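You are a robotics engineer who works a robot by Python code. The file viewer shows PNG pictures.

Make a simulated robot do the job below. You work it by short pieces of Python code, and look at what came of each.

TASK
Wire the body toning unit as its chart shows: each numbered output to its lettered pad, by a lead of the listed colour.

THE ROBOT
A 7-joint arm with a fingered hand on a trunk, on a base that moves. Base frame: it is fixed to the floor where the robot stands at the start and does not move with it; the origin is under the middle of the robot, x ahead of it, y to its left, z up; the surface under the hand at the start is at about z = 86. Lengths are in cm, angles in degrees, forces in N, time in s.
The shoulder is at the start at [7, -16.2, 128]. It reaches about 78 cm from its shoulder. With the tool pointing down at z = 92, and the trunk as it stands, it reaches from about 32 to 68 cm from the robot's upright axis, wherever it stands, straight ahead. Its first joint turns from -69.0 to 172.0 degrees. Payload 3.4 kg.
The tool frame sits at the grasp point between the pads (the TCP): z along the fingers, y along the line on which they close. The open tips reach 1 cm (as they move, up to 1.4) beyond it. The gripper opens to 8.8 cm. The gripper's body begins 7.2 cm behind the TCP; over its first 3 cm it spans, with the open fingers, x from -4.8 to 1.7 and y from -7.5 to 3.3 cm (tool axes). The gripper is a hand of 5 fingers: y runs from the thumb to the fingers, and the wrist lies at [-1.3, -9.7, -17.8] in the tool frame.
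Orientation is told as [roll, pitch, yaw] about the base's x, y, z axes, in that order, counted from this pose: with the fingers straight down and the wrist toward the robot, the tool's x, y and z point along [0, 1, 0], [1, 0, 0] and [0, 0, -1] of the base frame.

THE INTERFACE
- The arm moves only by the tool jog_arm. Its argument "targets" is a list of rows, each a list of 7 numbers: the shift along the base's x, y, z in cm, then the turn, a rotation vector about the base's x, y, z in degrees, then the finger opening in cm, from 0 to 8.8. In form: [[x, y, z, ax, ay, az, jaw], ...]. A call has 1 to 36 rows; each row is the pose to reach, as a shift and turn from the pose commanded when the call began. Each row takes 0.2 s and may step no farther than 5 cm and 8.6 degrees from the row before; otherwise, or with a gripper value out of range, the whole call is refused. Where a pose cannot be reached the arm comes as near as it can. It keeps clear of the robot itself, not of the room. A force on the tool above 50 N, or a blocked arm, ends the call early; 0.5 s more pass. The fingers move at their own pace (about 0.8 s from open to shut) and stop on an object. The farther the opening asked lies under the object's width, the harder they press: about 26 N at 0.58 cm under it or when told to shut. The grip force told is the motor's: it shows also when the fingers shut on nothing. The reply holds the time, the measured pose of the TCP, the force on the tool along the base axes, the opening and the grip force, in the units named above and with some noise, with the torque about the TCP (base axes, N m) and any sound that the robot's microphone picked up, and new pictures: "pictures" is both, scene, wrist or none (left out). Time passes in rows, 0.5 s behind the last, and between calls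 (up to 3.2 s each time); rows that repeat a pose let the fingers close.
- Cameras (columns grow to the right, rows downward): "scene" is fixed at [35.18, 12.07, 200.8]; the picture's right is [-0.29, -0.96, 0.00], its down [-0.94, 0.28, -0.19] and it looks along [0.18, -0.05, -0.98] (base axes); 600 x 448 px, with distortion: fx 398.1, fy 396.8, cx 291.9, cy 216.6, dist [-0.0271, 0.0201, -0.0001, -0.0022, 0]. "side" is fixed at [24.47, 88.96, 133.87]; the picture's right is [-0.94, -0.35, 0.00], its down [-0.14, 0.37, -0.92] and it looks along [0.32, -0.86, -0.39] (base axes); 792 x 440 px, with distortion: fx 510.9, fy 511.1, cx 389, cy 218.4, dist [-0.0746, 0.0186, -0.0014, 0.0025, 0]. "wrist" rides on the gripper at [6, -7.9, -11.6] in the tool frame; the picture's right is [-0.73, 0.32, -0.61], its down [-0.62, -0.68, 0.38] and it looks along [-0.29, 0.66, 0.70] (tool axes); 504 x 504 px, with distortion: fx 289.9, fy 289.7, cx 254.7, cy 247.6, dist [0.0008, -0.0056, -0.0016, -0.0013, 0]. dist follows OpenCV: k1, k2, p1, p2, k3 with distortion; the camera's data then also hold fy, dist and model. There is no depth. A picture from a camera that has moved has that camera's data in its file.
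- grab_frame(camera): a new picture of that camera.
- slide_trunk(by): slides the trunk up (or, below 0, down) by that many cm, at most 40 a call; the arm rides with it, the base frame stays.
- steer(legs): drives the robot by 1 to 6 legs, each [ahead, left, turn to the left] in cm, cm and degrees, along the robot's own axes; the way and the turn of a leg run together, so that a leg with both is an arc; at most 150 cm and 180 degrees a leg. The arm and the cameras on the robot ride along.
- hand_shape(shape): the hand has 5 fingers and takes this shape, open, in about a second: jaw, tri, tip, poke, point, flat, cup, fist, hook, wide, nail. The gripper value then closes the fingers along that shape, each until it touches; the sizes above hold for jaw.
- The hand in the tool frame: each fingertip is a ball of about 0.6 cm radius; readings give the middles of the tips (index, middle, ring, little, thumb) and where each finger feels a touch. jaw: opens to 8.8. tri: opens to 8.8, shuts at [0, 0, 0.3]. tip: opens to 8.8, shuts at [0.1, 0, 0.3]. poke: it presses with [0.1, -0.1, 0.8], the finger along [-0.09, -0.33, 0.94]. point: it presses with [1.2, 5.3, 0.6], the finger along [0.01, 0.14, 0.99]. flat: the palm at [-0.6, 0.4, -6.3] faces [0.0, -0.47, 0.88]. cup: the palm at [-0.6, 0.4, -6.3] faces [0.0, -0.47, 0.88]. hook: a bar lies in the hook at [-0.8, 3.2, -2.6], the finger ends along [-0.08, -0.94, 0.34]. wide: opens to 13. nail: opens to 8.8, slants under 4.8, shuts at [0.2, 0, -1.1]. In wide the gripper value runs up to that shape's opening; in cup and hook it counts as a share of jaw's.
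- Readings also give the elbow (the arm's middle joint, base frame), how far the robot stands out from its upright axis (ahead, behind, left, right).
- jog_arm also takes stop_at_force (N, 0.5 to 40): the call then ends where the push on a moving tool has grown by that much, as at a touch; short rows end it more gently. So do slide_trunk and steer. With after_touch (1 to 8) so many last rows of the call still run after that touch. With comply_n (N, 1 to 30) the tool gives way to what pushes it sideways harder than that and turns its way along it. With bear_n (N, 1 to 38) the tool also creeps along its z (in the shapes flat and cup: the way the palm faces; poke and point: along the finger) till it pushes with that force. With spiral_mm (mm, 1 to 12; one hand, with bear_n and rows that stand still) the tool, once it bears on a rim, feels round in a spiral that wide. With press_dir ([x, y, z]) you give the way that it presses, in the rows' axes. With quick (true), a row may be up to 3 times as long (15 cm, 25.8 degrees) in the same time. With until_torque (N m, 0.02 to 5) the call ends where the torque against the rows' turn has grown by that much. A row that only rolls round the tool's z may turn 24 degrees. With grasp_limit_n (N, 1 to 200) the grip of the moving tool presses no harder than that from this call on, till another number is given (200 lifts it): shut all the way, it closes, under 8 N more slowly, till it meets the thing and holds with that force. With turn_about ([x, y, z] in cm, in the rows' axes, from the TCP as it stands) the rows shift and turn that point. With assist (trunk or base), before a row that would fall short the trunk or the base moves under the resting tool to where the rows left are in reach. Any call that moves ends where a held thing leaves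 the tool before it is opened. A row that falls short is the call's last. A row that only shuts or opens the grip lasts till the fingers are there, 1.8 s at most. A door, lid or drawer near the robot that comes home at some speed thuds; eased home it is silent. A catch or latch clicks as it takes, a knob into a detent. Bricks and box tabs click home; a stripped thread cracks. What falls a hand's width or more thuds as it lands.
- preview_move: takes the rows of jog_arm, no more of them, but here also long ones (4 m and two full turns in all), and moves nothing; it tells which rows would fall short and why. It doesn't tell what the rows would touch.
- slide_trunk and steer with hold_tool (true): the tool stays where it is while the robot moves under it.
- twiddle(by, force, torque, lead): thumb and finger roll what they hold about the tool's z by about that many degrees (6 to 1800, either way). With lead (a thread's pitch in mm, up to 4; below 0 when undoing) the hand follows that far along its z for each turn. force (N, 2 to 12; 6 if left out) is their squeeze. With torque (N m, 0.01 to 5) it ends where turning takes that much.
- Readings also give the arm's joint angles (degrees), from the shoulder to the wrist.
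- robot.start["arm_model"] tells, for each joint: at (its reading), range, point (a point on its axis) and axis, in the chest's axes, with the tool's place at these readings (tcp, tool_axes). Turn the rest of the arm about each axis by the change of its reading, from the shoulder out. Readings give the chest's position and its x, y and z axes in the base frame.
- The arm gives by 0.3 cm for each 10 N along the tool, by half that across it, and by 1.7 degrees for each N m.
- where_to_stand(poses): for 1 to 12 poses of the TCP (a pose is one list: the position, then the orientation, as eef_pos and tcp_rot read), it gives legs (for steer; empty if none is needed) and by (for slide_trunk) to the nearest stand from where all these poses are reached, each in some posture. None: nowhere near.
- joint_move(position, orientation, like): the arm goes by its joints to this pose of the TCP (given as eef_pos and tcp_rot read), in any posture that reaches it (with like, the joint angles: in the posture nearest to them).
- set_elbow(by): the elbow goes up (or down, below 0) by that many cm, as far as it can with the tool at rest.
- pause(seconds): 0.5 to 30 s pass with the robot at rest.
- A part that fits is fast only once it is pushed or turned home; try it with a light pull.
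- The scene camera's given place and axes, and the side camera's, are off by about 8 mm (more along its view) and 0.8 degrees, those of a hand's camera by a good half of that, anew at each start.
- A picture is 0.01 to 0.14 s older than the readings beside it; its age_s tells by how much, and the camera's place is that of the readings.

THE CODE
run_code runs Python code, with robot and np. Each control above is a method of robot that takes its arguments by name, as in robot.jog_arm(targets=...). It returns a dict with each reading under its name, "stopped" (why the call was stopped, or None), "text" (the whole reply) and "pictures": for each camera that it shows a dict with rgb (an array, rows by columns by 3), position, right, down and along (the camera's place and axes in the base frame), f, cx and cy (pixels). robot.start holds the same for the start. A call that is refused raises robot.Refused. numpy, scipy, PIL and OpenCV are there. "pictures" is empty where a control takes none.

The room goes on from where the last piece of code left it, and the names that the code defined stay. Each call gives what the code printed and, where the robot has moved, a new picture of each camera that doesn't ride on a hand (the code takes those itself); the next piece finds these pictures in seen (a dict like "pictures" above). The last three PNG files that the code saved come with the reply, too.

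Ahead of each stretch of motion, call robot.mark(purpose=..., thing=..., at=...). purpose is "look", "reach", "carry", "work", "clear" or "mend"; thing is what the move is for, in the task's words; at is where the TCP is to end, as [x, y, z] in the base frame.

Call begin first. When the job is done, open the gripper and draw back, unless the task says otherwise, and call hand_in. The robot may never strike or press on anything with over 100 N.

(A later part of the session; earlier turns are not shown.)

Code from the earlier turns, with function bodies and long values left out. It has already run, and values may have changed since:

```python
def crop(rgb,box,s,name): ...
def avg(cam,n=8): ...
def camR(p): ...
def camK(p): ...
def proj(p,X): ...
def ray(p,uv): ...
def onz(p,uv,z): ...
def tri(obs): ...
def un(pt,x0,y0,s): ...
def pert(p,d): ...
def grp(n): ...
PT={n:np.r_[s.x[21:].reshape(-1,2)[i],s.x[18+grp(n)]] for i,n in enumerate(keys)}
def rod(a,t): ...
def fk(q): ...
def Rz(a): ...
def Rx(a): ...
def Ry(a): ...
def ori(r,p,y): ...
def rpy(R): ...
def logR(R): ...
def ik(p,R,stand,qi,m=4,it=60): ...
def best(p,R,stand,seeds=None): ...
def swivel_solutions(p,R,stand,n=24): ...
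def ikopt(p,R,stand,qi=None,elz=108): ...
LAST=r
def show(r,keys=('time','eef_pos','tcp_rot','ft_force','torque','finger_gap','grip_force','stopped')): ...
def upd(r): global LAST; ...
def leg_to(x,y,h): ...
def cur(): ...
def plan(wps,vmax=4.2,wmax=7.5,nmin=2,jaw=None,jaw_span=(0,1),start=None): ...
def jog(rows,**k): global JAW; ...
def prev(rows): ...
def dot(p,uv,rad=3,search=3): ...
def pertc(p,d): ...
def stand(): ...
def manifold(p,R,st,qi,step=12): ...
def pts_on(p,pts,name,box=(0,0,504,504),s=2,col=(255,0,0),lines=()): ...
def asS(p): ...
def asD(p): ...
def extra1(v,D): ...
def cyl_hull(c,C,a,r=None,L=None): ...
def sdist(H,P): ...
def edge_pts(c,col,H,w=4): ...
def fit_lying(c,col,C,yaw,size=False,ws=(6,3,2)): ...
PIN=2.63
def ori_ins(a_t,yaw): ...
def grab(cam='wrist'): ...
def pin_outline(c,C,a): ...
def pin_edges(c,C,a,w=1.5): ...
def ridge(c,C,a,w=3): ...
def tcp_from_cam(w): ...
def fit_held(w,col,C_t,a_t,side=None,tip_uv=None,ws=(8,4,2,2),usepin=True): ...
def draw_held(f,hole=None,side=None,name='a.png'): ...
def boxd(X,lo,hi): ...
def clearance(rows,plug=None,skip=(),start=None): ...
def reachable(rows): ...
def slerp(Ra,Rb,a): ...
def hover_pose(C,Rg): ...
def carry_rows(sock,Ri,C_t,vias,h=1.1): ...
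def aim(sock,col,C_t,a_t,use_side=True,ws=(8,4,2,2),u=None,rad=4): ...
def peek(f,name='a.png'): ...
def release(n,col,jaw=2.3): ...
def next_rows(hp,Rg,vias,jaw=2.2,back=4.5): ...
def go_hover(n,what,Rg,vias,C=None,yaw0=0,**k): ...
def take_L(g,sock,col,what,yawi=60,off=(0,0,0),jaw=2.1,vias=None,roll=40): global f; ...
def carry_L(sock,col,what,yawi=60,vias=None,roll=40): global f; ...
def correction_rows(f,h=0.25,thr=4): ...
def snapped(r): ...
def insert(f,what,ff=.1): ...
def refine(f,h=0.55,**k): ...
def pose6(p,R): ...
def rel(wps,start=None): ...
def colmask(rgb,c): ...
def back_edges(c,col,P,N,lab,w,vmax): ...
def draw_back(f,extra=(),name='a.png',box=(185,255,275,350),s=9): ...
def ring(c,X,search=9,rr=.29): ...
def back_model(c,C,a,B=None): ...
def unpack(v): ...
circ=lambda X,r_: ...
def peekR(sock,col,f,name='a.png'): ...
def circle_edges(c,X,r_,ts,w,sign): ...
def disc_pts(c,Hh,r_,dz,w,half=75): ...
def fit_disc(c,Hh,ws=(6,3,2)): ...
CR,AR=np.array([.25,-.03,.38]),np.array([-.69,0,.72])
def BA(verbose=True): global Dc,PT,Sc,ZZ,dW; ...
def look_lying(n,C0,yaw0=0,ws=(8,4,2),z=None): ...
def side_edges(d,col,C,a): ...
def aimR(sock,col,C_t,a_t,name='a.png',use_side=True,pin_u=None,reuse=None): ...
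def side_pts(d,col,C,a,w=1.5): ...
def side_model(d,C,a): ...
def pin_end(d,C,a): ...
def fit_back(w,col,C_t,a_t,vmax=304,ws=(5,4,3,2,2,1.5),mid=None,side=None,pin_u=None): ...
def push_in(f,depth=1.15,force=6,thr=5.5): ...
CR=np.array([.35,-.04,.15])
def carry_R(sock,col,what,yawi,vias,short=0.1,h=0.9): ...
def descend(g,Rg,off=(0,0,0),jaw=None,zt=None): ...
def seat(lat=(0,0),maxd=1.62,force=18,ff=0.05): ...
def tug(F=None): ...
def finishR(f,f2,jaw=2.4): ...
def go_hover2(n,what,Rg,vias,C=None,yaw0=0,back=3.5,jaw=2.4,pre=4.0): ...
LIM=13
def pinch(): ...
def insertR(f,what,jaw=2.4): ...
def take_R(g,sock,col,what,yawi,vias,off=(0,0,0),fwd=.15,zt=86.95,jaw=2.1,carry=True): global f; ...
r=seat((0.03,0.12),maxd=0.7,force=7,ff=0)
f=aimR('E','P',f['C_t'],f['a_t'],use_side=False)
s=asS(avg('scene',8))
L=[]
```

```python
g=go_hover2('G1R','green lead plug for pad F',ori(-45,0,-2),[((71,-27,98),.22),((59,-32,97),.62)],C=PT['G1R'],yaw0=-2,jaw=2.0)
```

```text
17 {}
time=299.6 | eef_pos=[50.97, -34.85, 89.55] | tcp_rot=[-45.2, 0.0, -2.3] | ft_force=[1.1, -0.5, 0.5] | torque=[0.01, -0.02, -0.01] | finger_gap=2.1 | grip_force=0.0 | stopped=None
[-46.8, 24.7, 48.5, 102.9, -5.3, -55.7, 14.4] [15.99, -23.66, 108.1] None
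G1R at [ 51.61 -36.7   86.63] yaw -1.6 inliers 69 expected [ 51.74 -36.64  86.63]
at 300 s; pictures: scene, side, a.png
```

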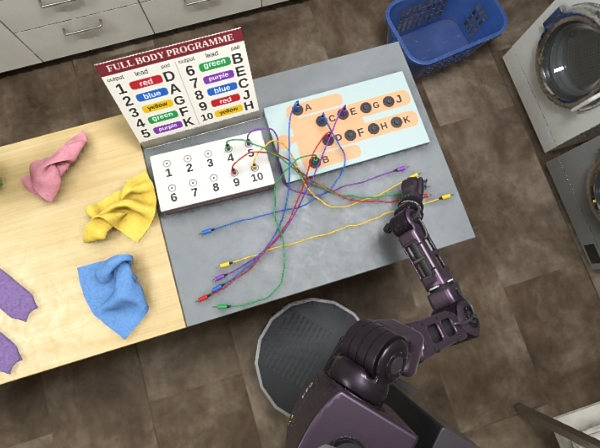

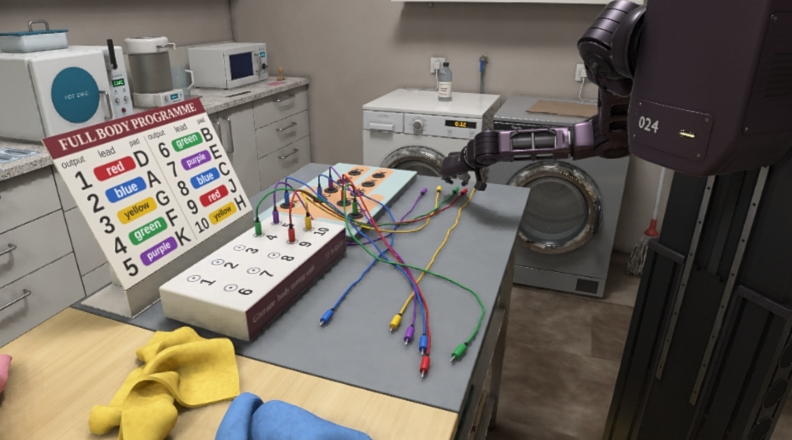

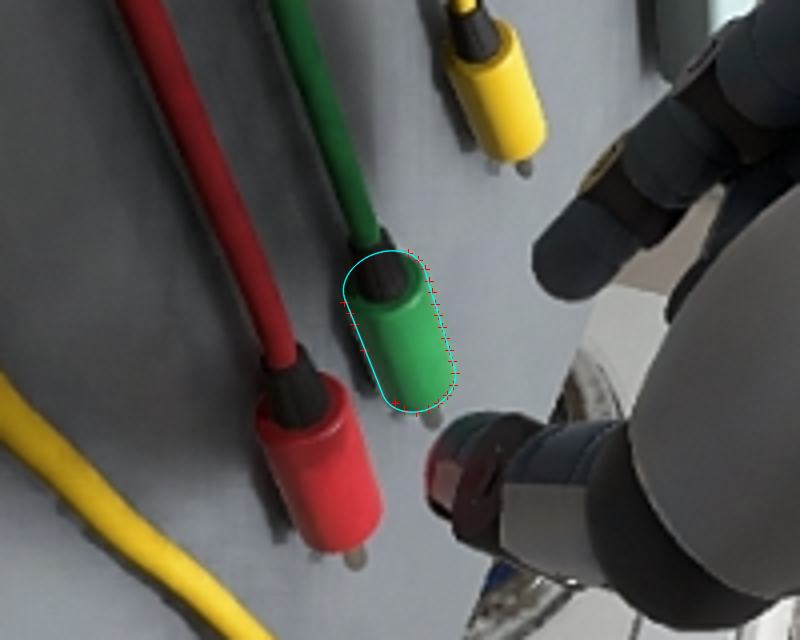

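```python
print(tcp_from_cam(g['w'])[0],LAST['eef_pos'],LAST['fingertips'])
Rg=ori(-45,0,g['yaw']); off=np.array([.08,-.15,0])
r=descend(g,Rg,off=off,zt=86.95,jaw=1.65); print(r['fingertips'])
pts_on(grab(),[],'a.png',(140,220,340,380),4)
```

```text
[ 50.9  -34.81  89.55] [50.97, -34.85, 89.55] [[-0.04, 1.58, 0.25], [-0.7, -0.34, -4.0], [-2.09, -0.56, -4.62], [-3.14, -0.73, -5.2], [-0.03, -1.72, 0.17]]
time=303.0 | eef_pos=[52.02, -36.65, 86.78] | tcp_rot=[-45.1, -0.1, -1.7] | ft_force=[-0.6, 0.5, 1.3] | torque=[0.04, 0.01, 0.02] | finger_gap=1.46 | grip_force=0.0 | stopped=None
touch [[0.2, 1.65, 1.14], None, None, None, [0.29, -1.68, 1.05]] None
[[-0.01, 1.38, 0.45], [-0.69, -0.39, -3.95], [-2.09, -0.56, -4.62], [-3.14, -0.73, -5.2], [0.02, -1.48, 0.26]]
at 303 s; pictures: scene, side, a.png
```

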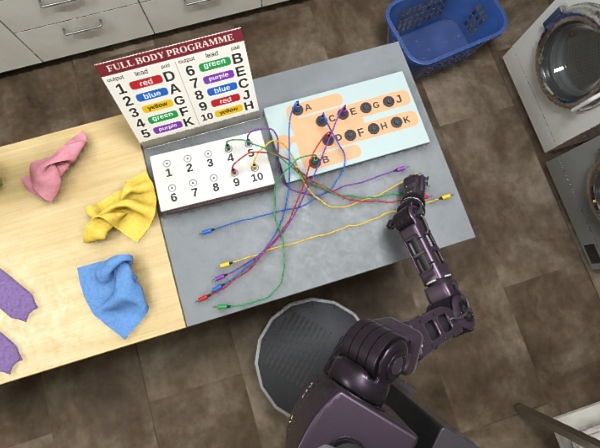

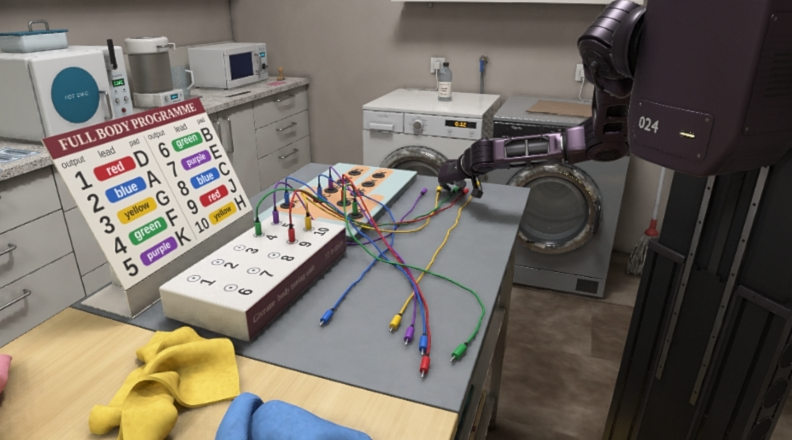

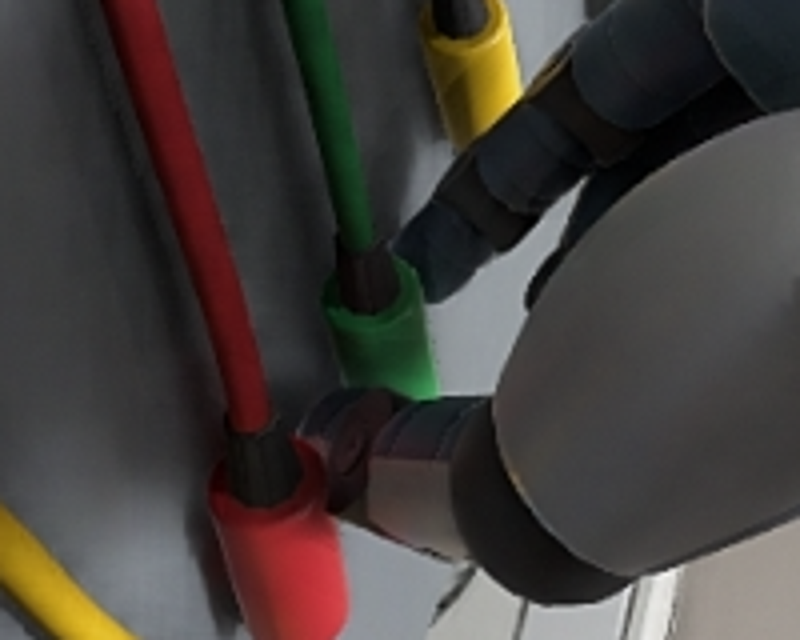

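```python
r=jog([[0,0,.08,0,0,0,0.0]]*2,grasp_limit_n=LIM); show(r); a,b=np.array(r['fingertips'][0]),np.array(r['fingertips'][4]); print(r.get('touch'),a,b)
if 1.5<a[1]-b[1]<2.7 and r['grip_force']>2.5 and abs(a[0]-b[0])<.35 and abs(a[2]-b[2])<.35:
    p=cur()[0]
    if carry_R('F','G','green lead plug for pad F',-50,[(p+[0,.4,2.5],0),((56,-33,95),.3),((65,-27,97.5),.7)]) and not LAST['stopped']: f=aimR('F','G',CR,AR)
    print(LAST['fingertips'])
```

```text
time=304.0 | eef_pos=[52.0, -36.68, 87.09] | tcp_rot=[-45.1, -0.1, -1.8] | ft_force=[-0.2, 0.3, -0.9] | torque=[-0.02, 0.01, -0.01] | finger_gap=0.61 | grip_force=11.2 | stopped=None
[[0.2, 0.54, 0.38], None, None, None, [0.09, -0.69, 0.28]] [0.09 0.9  0.47] [-0.09 -1.1   0.21]
18 {'board': (1.8, 14, 21)}
time=308.4 | eef_pos=[73.07, -21.46, 92.21] | tcp_rot=[44.0, -0.1, -50.1] | ft_force=[-0.6, -0.4, -1.0] | torque=[-0.01, 0.0, 0.03] | finger_gap=0.47 | grip_force=5.8 | stopped=None
[-3.0, 31.1, 59.7, 72.9, 29.9, -44.5, 43.4] [31.66, -13.45, 103.03] None
  side outline residuals [-0.3  -0.29  0.22  0.33   nan -0.02 -0.03]
{'a': array([-0.01, -0.02, -1.  ]), 'C_t': array([ 0.22, -0.04,  0.34]), 'a_t': array([-0.71,  0.01,  0.7 ]), 'n': 68, 'sc': -0.013, 'bias': [0.07, -0.14, -0.07, -0.07, 1.47]} 
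  disc pts 39 camshift [-0.05  0.01 -0.03] err wrist-only [ 0.17  0.2  -0.44] ERR [ 0.17  0.2  -0.47] ridge 14
[[0.09, 0.9, 0.47], [-0.62, -0.17, -4.88], [-2.06, -0.45, -5.49], [-3.08, -0.53, -5.92], [-0.03, -1.15, 0.31]]
at 308 s; pictures: scene, side, a.png
```

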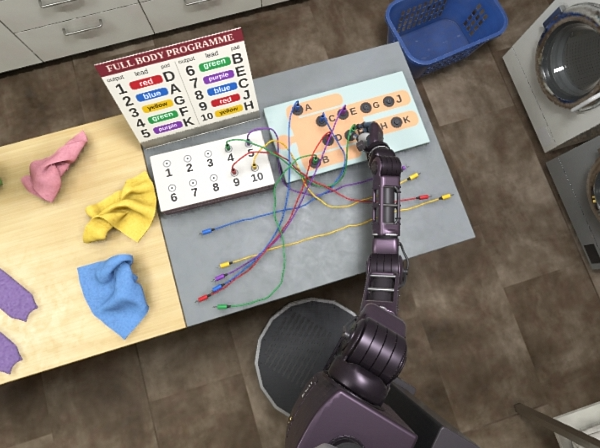

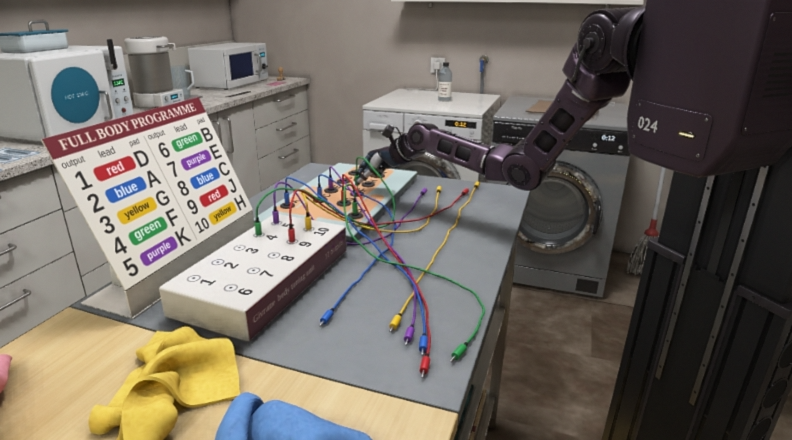

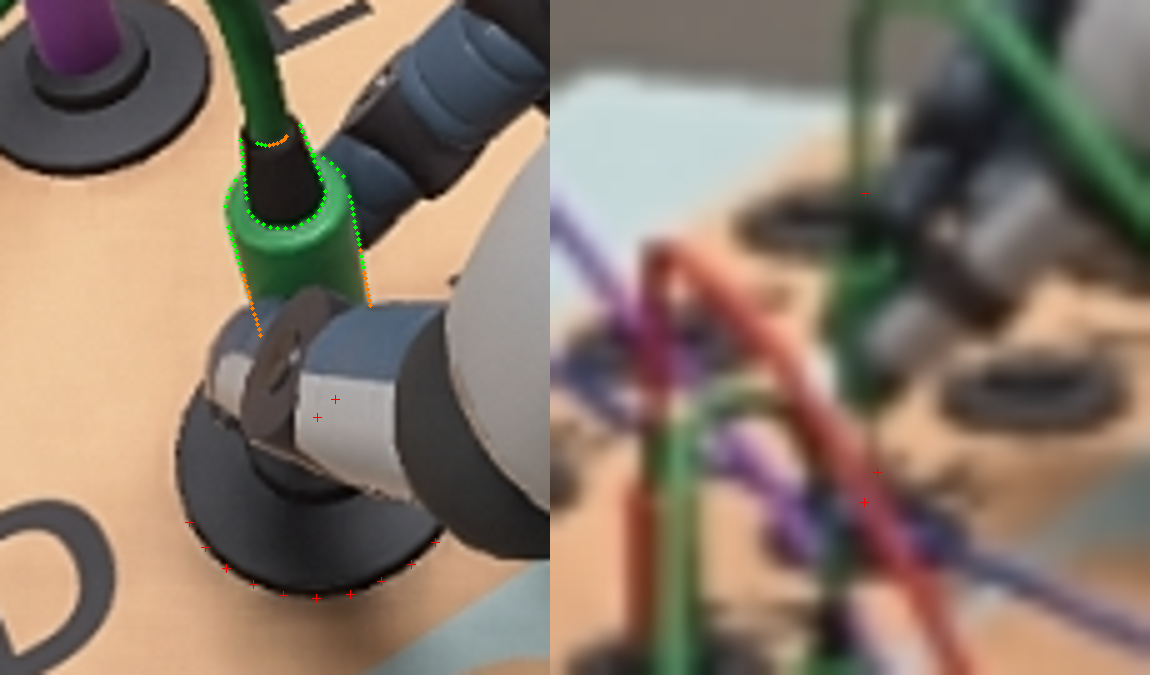

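```python
robot.mark(purpose='work',thing='green lead plug into pad F',at=(PT['F']+[0,0,1.4]).round(1).tolist())
r=jog(correction_rows(f,h=.38,thr=3)); show(r)
f=aimR('F','G',f['C_t'],f['a_t'])
```

```text
time=310.1 | eef_pos=[73.15, -21.22, 91.97] | tcp_rot=[44.0, -0.1, -50.1] | ft_force=[0.2, 0.8, 0.7] | torque=[0.01, 0.06, 0.02] | finger_gap=0.47 | grip_force=5.7 | stopped=None
  side outline residuals [-0.51 -0.12  0.26  0.25  1.14 -0.33 -0.62]
{'a': array([ 0.01, -0.03, -1.  ]), 'C_t': array([ 0.26, -0.09,  0.25]), 'a_t': array([-0.7 ,  0.02,  0.71]), 'n': 68, 'sc': -0.021, 'bias': [0.13, -0.14, -0.13, -0.12, 0.64]} 
  disc pts 37 camshift [-0.06 -0.02 -0.03] err wrist-only [ 0.02 -0.   -0.3 ] ERR [-0.01 -0.   -0.44] ridge 2
at 310 s; pictures: scene, side, a.png
```

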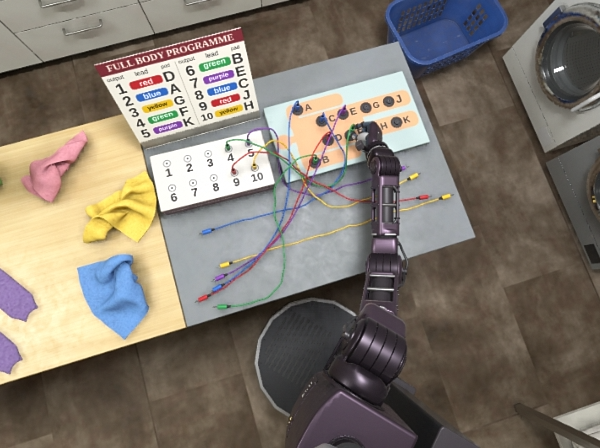

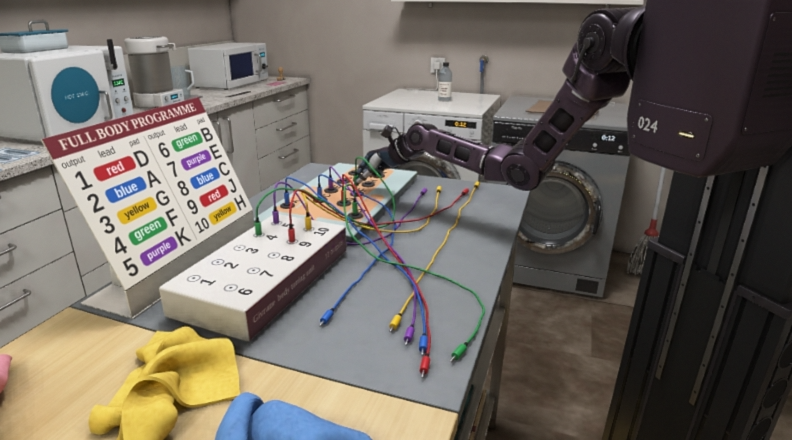

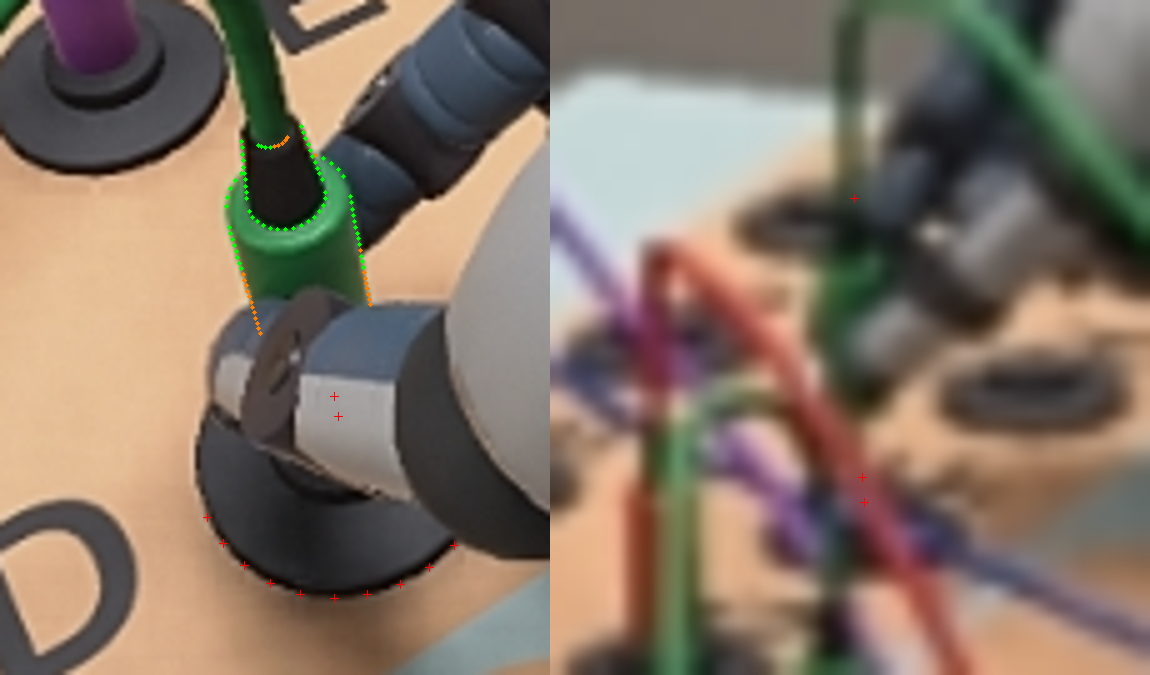

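```python
ok,f=insertR(f,'green lead plug into pad F')
```

```text
time=313.2 | eef_pos=[73.24, -21.3, 91.11] | tcp_rot=[43.9, -0.2, -50.0] | ft_force=[0.2, -0.9, -2.2] | torque=[-0.02, -0.01, -0.01] | finger_gap=0.49 | grip_force=13.4 | stopped=stopped in row 12: the force on the tool changed by as much as was asked; the commanded pose now lies on the row's line, as far along as the tool got
depth by arm 0.42 None
{'a': array([-0.01, -0.01, -1.  ]), 'C_t': array([0.16, 0.02, 0.39]), 'a_t': array([-0.7 , -0.01,  0.71]), 'n': 70, 'sc': -0.008, 'bias': [0.14, -0.02, -0.05, -0.11, 0.15]} 
  disc pts 35 camshift [-0.08  0.   -0.05] err wrist-only [-0.01  0.03  0.48] ERR [-0.01  0.03  0.48] ridge None
time=316.3 | eef_pos=[73.23, -21.43, 90.21] | tcp_rot=[44.4, -0.7, -50.1] | ft_force=[-2.1, -1.0, 12.4] | torque=[0.02, -0.05, 0.04] | finger_gap=0.34 | grip_force=25.6 | stopped=None
heard snap
pull [0.08, -0.24, -2.57] rise 0.28 None
time=319.9 | eef_pos=[73.23, -21.18, 90.47] | tcp_rot=[43.9, -0.2, -50.1] | ft_force=[0.2, 0.1, -0.4] | torque=[-0.04, 0.01, 0.0] | finger_gap=2.63 | grip_force=0.0 | stopped=None
{'a': array([-0.02, -0.03, -1.  ]), 'C_t': array([0.03, 0.02, 0.31]), 'a_t': array([-0.72,  0.  ,  0.69]), 'n': 66, 'sc': -0.005, 'bias': [0.05, -0.02, -0.1, -0.05, 0.53]} 
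  disc pts 0 camshift [0. 0. 0.] err wrist-only [ 0.   -0.06  1.24] ERR [ 0.   -0.06  1.24] ridge None
OK
at 320 s; pictures: scene, side, b.png, a.png
```

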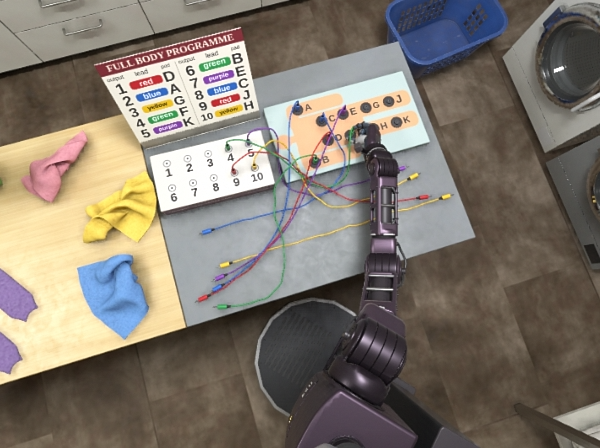

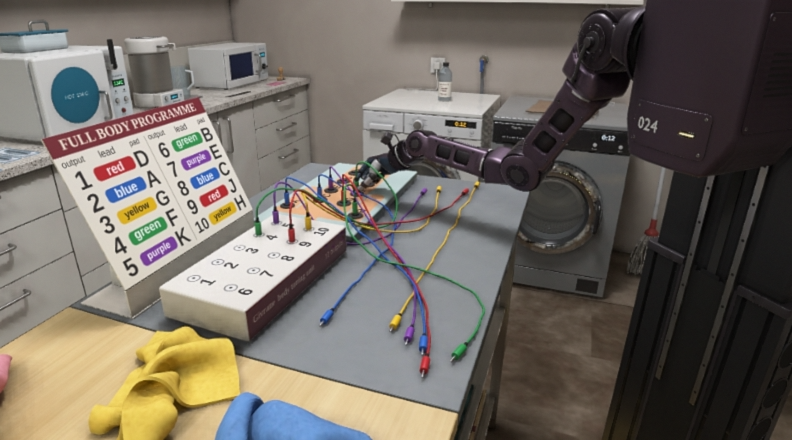

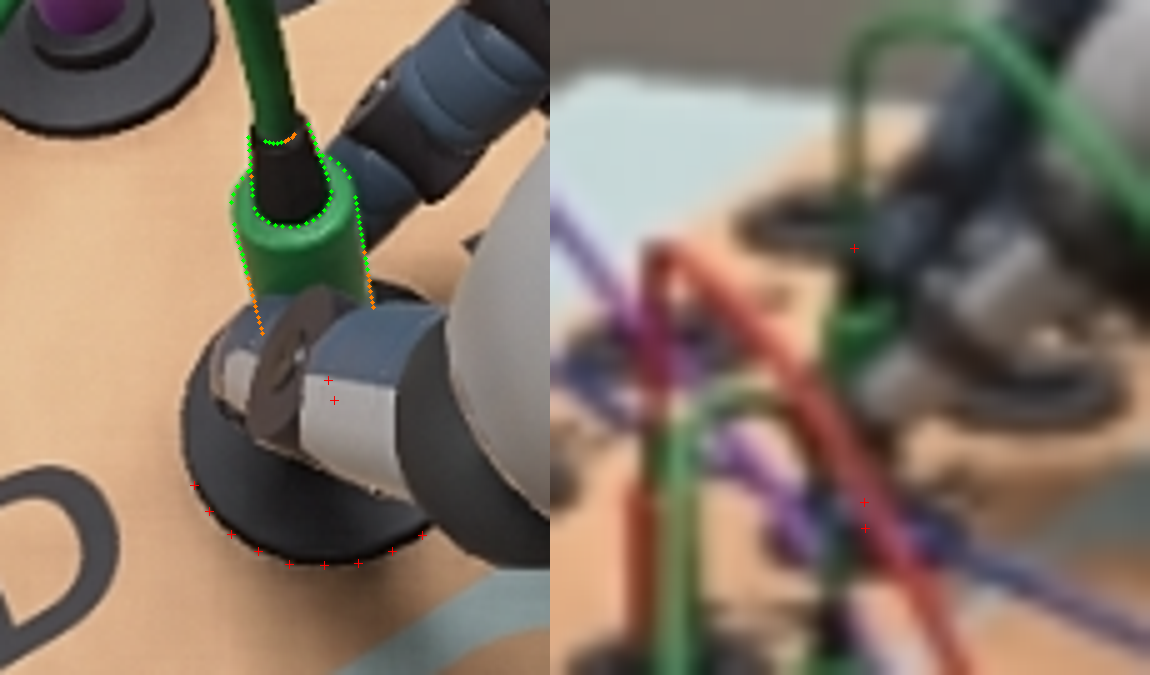

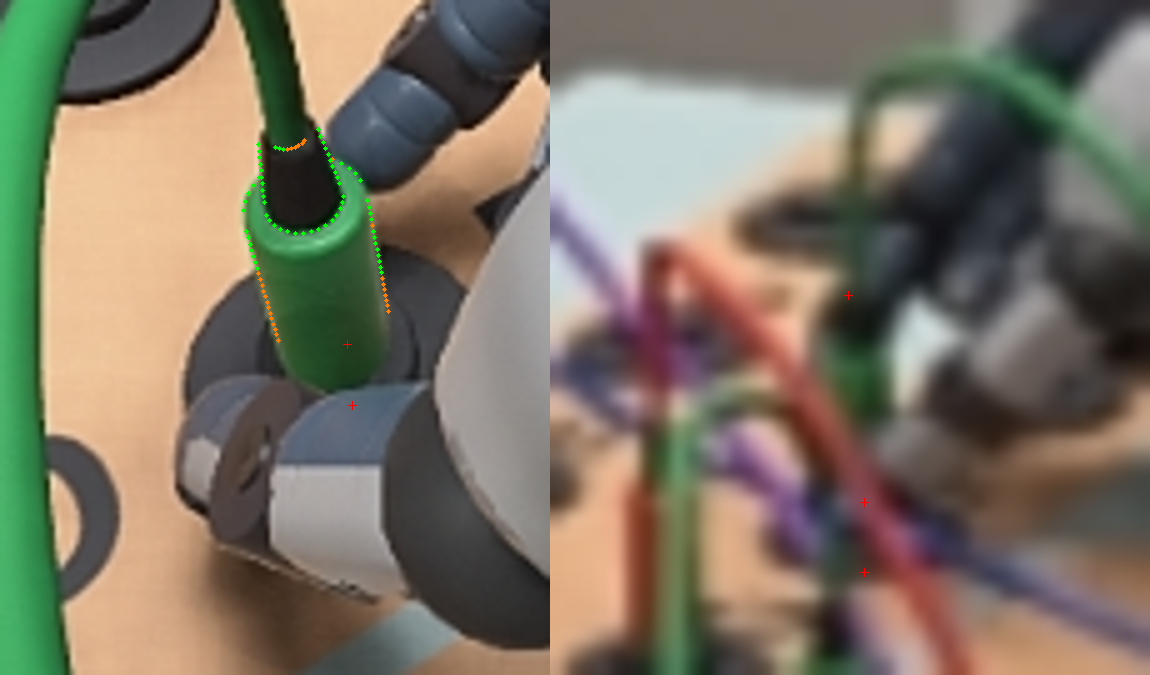

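```python
pts_on(grab(),[],'a.png',(0,0,504,504),2)
a_t=AR/np.linalg.norm(AR)
def prev(rows):
    r=robot.preview_move(targets=np.asarray(rows).round(3).tolist()); t=r['text'].split('\n')[0]; return ('ok' if 'every row' in t else t[:150])
def ins_pose(n,yi,dz=-2.2):
    Ri=ori_ins(a_t,yi); return PT[n]+[0,0,.9+PIN+dz]-Ri@CR,Ri
for sh in [(0,-7),(0,-10),(0,-13)]:
    sh=np.r_[sh,0]; print('shift',sh)
    for pl,so in [('Y2R','G'),('Y1R','H'),('R1R','J'),('P1R','K')]:
        Rg=ori(-45,0,0); pg=np.r_[PT[pl][:2],86.9]-sh; pi,Ri=ins_pose(so,-50); pi=pi-sh; p,R=cur()
        rows=plan([(np.array([60,-30,98.]),slerp(R,Rg,.5)),(pg,Rg)],vmax=8,wmax=16)
        a=prev(rows)
        rows=plan([(pi+[0,0,4],Ri),(pi,Ri)],vmax=8,wmax=16)
        print('  ',pl,a,'|',so,prev(rows))
```

```text
shift [ 0 -7  0]
   Y2R ok | G ok
   Y1R ok | H ok
   R1R ok | J would fall short: row 3, 4 (row 3: the arm is stretched; short by 1.2 cm and 0.0 degrees; the last pose is in reach with the trunk moved by -10.0 cm; 
   P1R ok | K ok
shift [  0 -10   0]
   Y2R ok | G ok
   Y1R ok | H ok
   R1R ok | J would fall short: row 4 (row 4: the arm is stretched; short by 1.6 cm and 0.0 degrees; the last pose is in reach with the trunk moved by -15.0 cm; wit
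   P1R ok | K ok
shift [  0 -13   0]
   Y2R ok | G ok
   Y1R ok | H ok
   R1R ok | J ok
   P1R ok | K ok
at 320 s; pictures: scene, side, a.png
```

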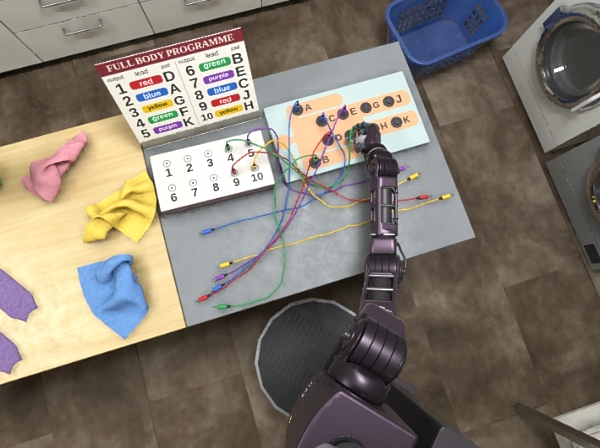

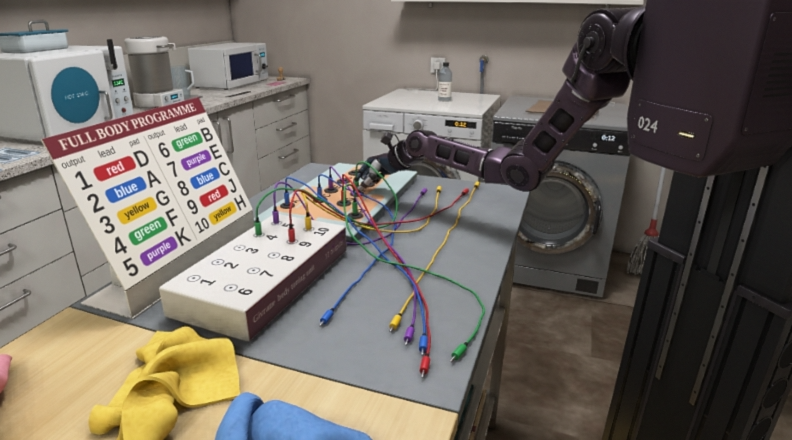

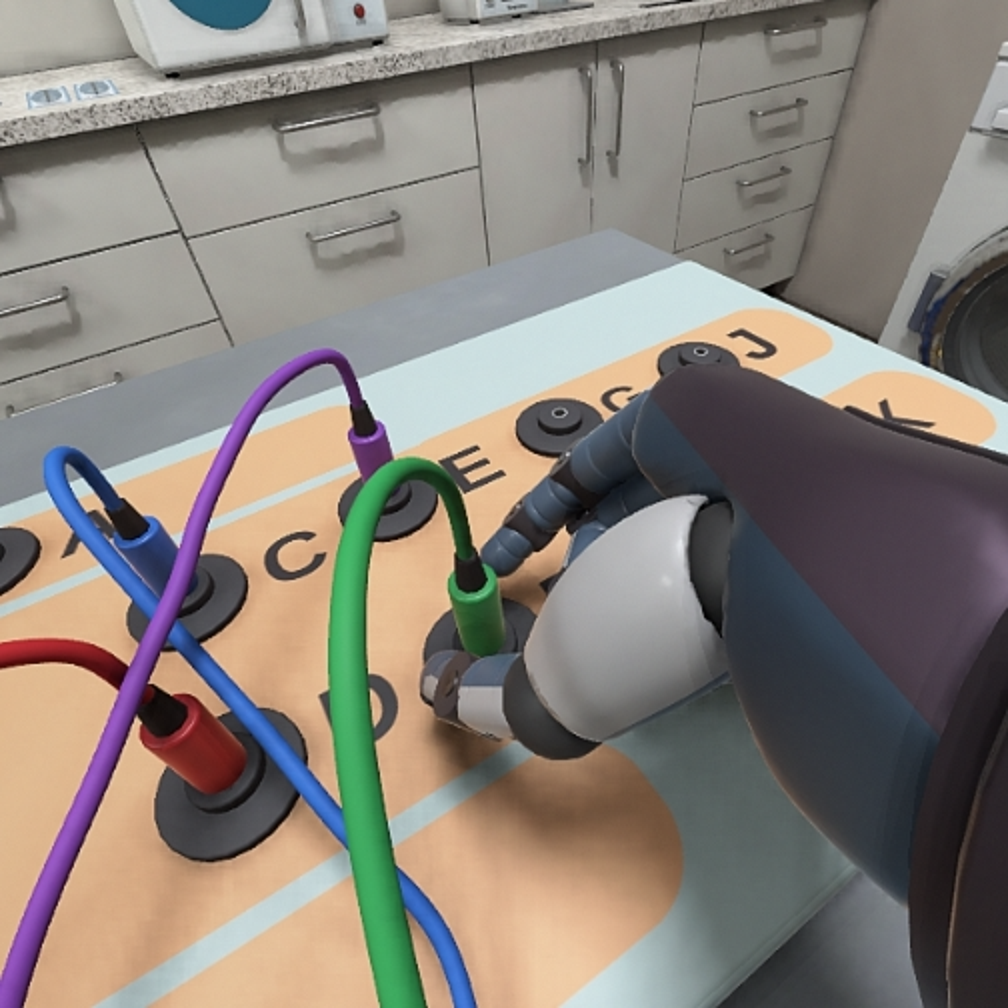

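```python
sh=np.array([.3,-14,0]); p,R=cur(); Rg=ori(-45,0,0)
# check the whole next cycle as seen from the new stand
hp=hover_pose(PT['Y2R'],Rg)-sh; pg=np.r_[PT['Y2R'][:2],86.8]-sh
w1=[(p-R[:,2]*3.5+[0,0,.5],R),(np.array([65,-26,98.5]),slerp(R,Rg,.2)),(np.array([57,-26,98.]),slerp(R,Rg,.45))]
pi,Ri=ins_pose('G',-50)
full=plan(w1+[(hp+[0,0,4],slerp(R,Rg,.94)),(hp,Rg),(pg,Rg)],vmax=5,wmax=9); print(len(full),prev(full))
for so in 'GHJK':
    pi,Ri=ins_pose(so,-50,-3.0); print(so,prev(plan([(pi-sh+[0,0,6],Ri),(pi-sh,Ri)],vmax=4,wmax=8)))
print(LAST['robot x, y, heading'])
```

```text
15 ok
G ok
H ok
J ok
K ok
[3.38, 6.75, 42.6]
at 320 s; pictures: scene, side
```

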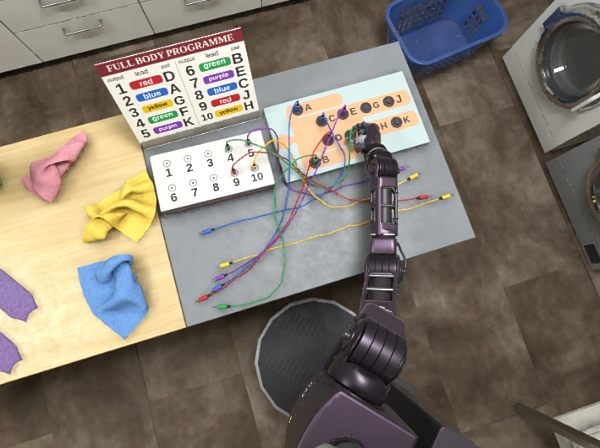

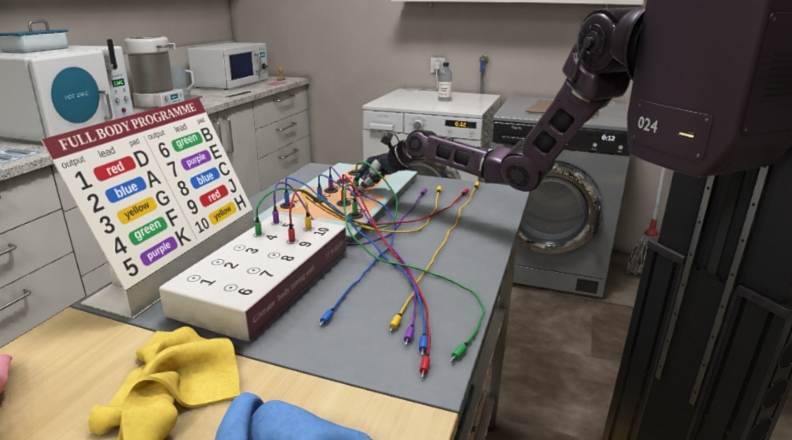

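```python
p,R=cur(); Rg=ori(-45,0,0); C=PT['Y2R']
robot.mark(purpose='reach',thing='yellow lead plug for pad G',at=(C+[0,0,.4]).round(1).tolist())
rows=plan([(p-R[:,2]*3.5+[0,0,.5],R),(np.array([66,-26.5,98.5]),slerp(R,Rg,.18)),(np.array([58,-27,98.]),slerp(R,Rg,.45))])
print(clearance(rows[2:]),reachable(rows))
r=jog(rows); show(r)
if not r['stopped']:
    r=upd(robot.steer(legs=[leg_to(3.7,-7.2,42.5)])); show(r); print(r['robot x, y, heading'])
    if not r['stopped']:
        p,R=cur(); hp=hover_pose(C,Rg)
        rows=plan([(hp+[0,0,4]-np.r_[Rg[:2,2],0],slerp(R,Rg,.9)),(hp,Rg)],jaw=2.4); print(clearance(rows))
        if reachable(rows):
            r=jog(rows); show(r); print(r['joint angles'],r['elbow']); g=look_lying('Y2R',C,0)
```

```text
{} True
time=322.7 | eef_pos=[57.9, -27.04, 97.91] | tcp_rot=[4.3, -10.2, -27.6] | ft_force=[0.3, 0.1, 0.4] | torque=[0.01, -0.02, -0.01] | finger_gap=2.58 | grip_force=0.1 | stopped=None
time=324.7 | eef_pos=[58.42, -41.23, 98.0] | tcp_rot=[4.2, -10.3, -27.7] | ft_force=[-0.2, 0.6, 0.3] | torque=[-0.03, 0.0, -0.02] | finger_gap=2.58 | grip_force=0.0 | stopped=None
[3.83, -6.99, 42.2]
{}
time=327.1 | eef_pos=[46.54, -41.15, 89.54] | tcp_rot=[-45.1, -0.1, 0.1] | ft_force=[-0.8, 0.0, 0.6] | torque=[0.0, 0.01, 0.0] | finger_gap=2.58 | grip_force=0.0 | stopped=None
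[-46.1, 13.0, 42.5, 119.7, -15.2, -62.8, 13.5] [11.16, -34.08, 105.96]
Y2R at [ 47.09 -42.92  86.63] yaw -0.1 inliers 82 expected [ 47.19 -43.01  86.63]
at 327 s; pictures: scene, side, a.png
```

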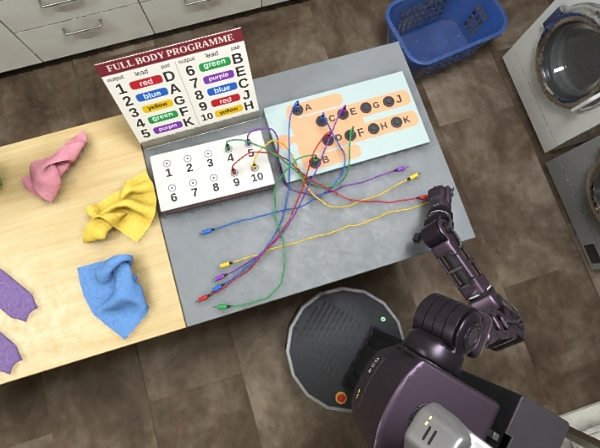

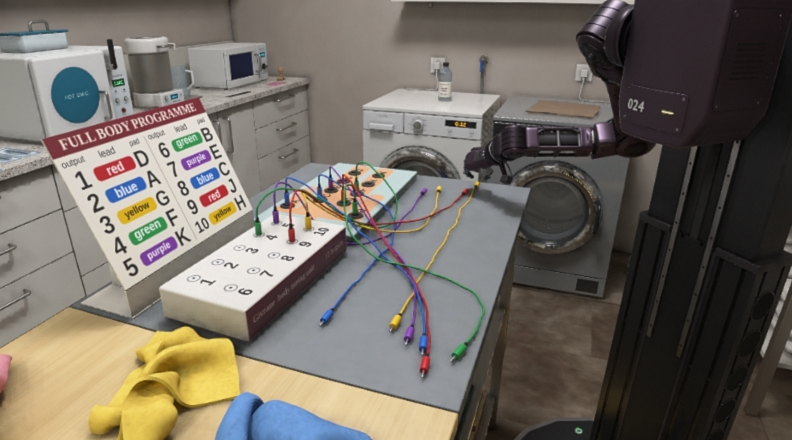

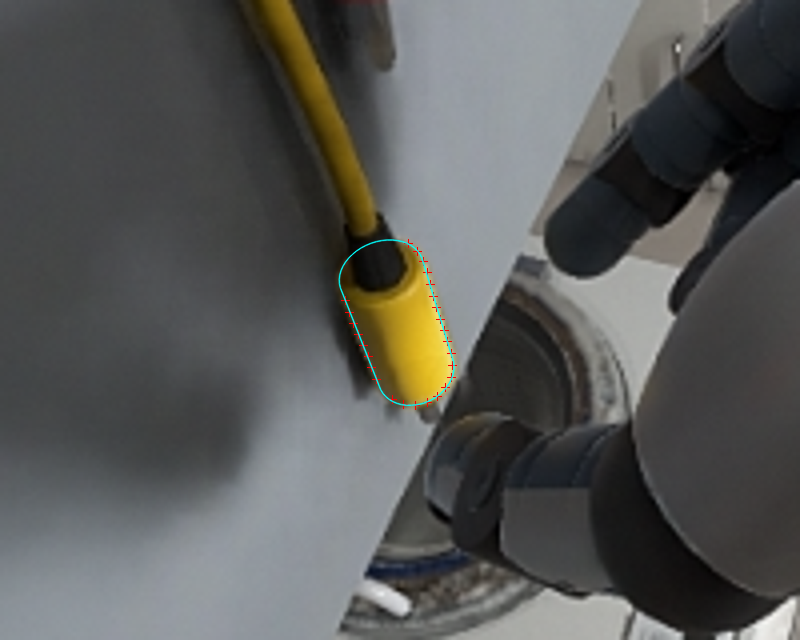

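```python
take_R(g,'G','Y','yellow lead plug for pad G',-50,lambda p:[((54,-38,97),.3),((68,-34,99),.7)],off=(-.1,0,0),zt=86.98)
print(LAST['fingertips'],LAST['grip_force'])
```

```text
time=329.4 | eef_pos=[47.06, -42.92, 86.96] | tcp_rot=[-45.0, -0.1, -0.1] | ft_force=[1.3, 0.0, -0.5] | torque=[0.01, 0.0, 0.02] | finger_gap=1.88 | grip_force=0.1 | stopped=None
touch [None, None, None, None, [0.34, -2.0, 1.05]] None
time=330.9 | eef_pos=[47.06, -42.91, 86.98] | tcp_rot=[-45.0, -0.2, -0.1] | ft_force=[0.1, 0.5, 1.6] | torque=[-0.03, -0.04, 0.01] | finger_gap=0.76 | grip_force=6.2 | stopped=None
touch [[0.13, 0.68, 0.46], None, None, None, [0.06, -0.52, 0.14]] [0.14 1.01 0.35] [ 0.02 -1.07  0.19]
18 {'board': (1.8, 14, 21)}
time=335.6 | eef_pos=[80.19, -28.84, 92.12] | tcp_rot=[43.9, -0.1, -49.8] | ft_force=[0.0, -0.9, -1.2] | torque=[-0.02, 0.02, 0.02] | finger_gap=0.43 | grip_force=6.1 | stopped=None
[12.1, 34.0, 47.9, 61.4, 18.1, -40.5, 50.7] [37.91, -23.69, 104.56] None
  side outline residuals [ nan  nan  nan  nan 0.17  nan  nan]
{'a': array([-0.46,  0.39, -0.8 ]), 'C_t': array([-0.46, -0.03,  0.93]), 'a_t': array([-0.62, -0.6 ,  0.51]), 'n': 16, 'sc': -0.029, 'bias': [-0.19, -0.23, -0.43, -0.18, -0.5]} 
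  disc pts 38 camshift [ 0.05 -0.04  0.03] err wrist-only [ 1.65 -1.04 -0.28] ERR [ 1.51 -0.99 -0.15] ridge 10
[[0.11, 0.81, 0.44], [-0.7, -0.23, -4.9], [-2.12, -0.29, -5.47], [-3.07, -0.42, -5.86], [-0.69, -1.02, 0.18]] 6.1
at 339 s; pictures: scene, side, a.png
```

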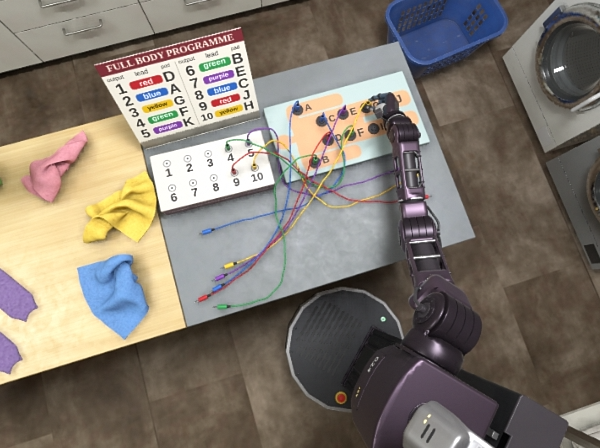

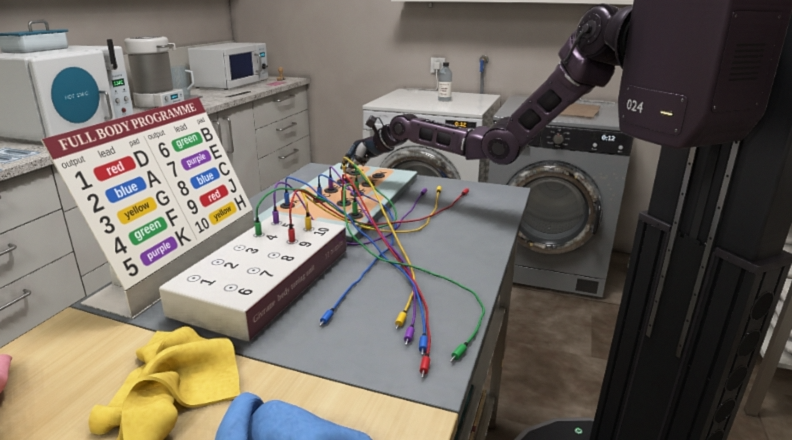

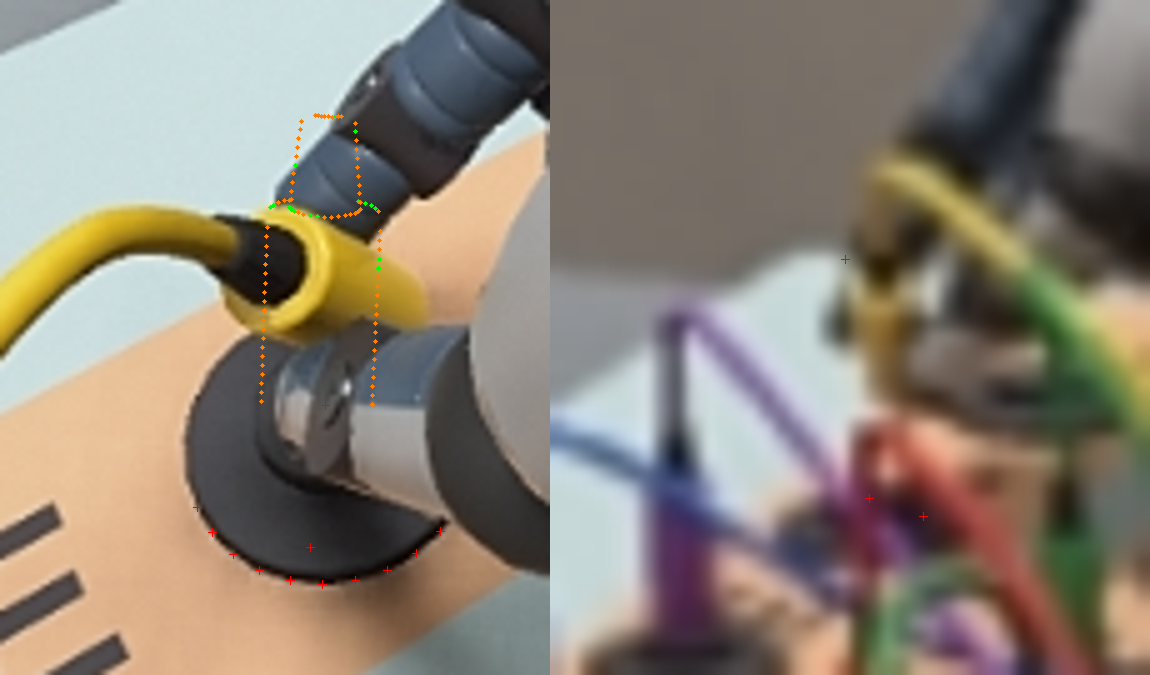

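```python
w=grab(); print(LAST['touch'] if 'touch' in LAST else None)
best=[]
for ax in (-.9,-.7,-.5,-.3,-.1):
  for ay in (-.2,.1,.3,.5,.7):
    if ax*ax+ay*ay>.95: continue
    a0=np.array([ax,ay,np.sqrt(1-ax*ax-ay*ay)])
    for C0 in ((0,-.1,.3),(-.3,-.1,.3),(-.3,-.1,0)):
        try:
            f1=fit_back(w,'Y',np.array(C0),a0); best.append((f1['n'],f1))
        except Exception as e: pass
best.sort(key=lambda t:-t[0])
for n,f1 in best[:6]: print(n,f1['a'],f1['C_t'],f1['a_t'],f1['bias'])
f1=best[0][1]; im=draw_back(f1,list(proj(f1['c'],[PT['G'],f1['tip']])),'a.png',(175,250,285,385),6)
pts_on(w,[],'b.png',(0,0,504,504),2)
```

```text
[[0.02, 0.52, 0.4], None, None, None, [-0.5, -0.61, 0.18]]
46 [ 0.1  -0.49 -0.87] [-0.17 -0.07  0.39] [-0.77  0.44  0.46] [0.06, 0.02, -0.09, -0.07, 0.08]
46 [ 0.11 -0.48 -0.87] [-0.16 -0.07  0.39] [-0.77  0.44  0.47] [0.05, 0.0, -0.09, -0.06, -0.02]
46 [ 0.11 -0.48 -0.87] [-0.16 -0.07  0.39] [-0.77  0.44  0.47] [0.05, 0.01, -0.09, -0.06, -0.02]
46 [ 0.11 -0.48 -0.87] [-0.16 -0.07  0.39] [-0.77  0.44  0.47] [0.06, 0.01, -0.09, -0.06, -0.04]
46 [ 0.11 -0.48 -0.87] [-0.15 -0.07  0.39] [-0.77  0.44  0.47] [0.04, -0.01, -0.08, -0.05, -0.08]
45 [ 0.1  -0.49 -0.87] [-0.17 -0.07  0.39] [-0.77  0.43  0.46] [0.06, 0.03, -0.1, -0.09, 0.09]
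at 342 s; pictures: a.png, b.png
```

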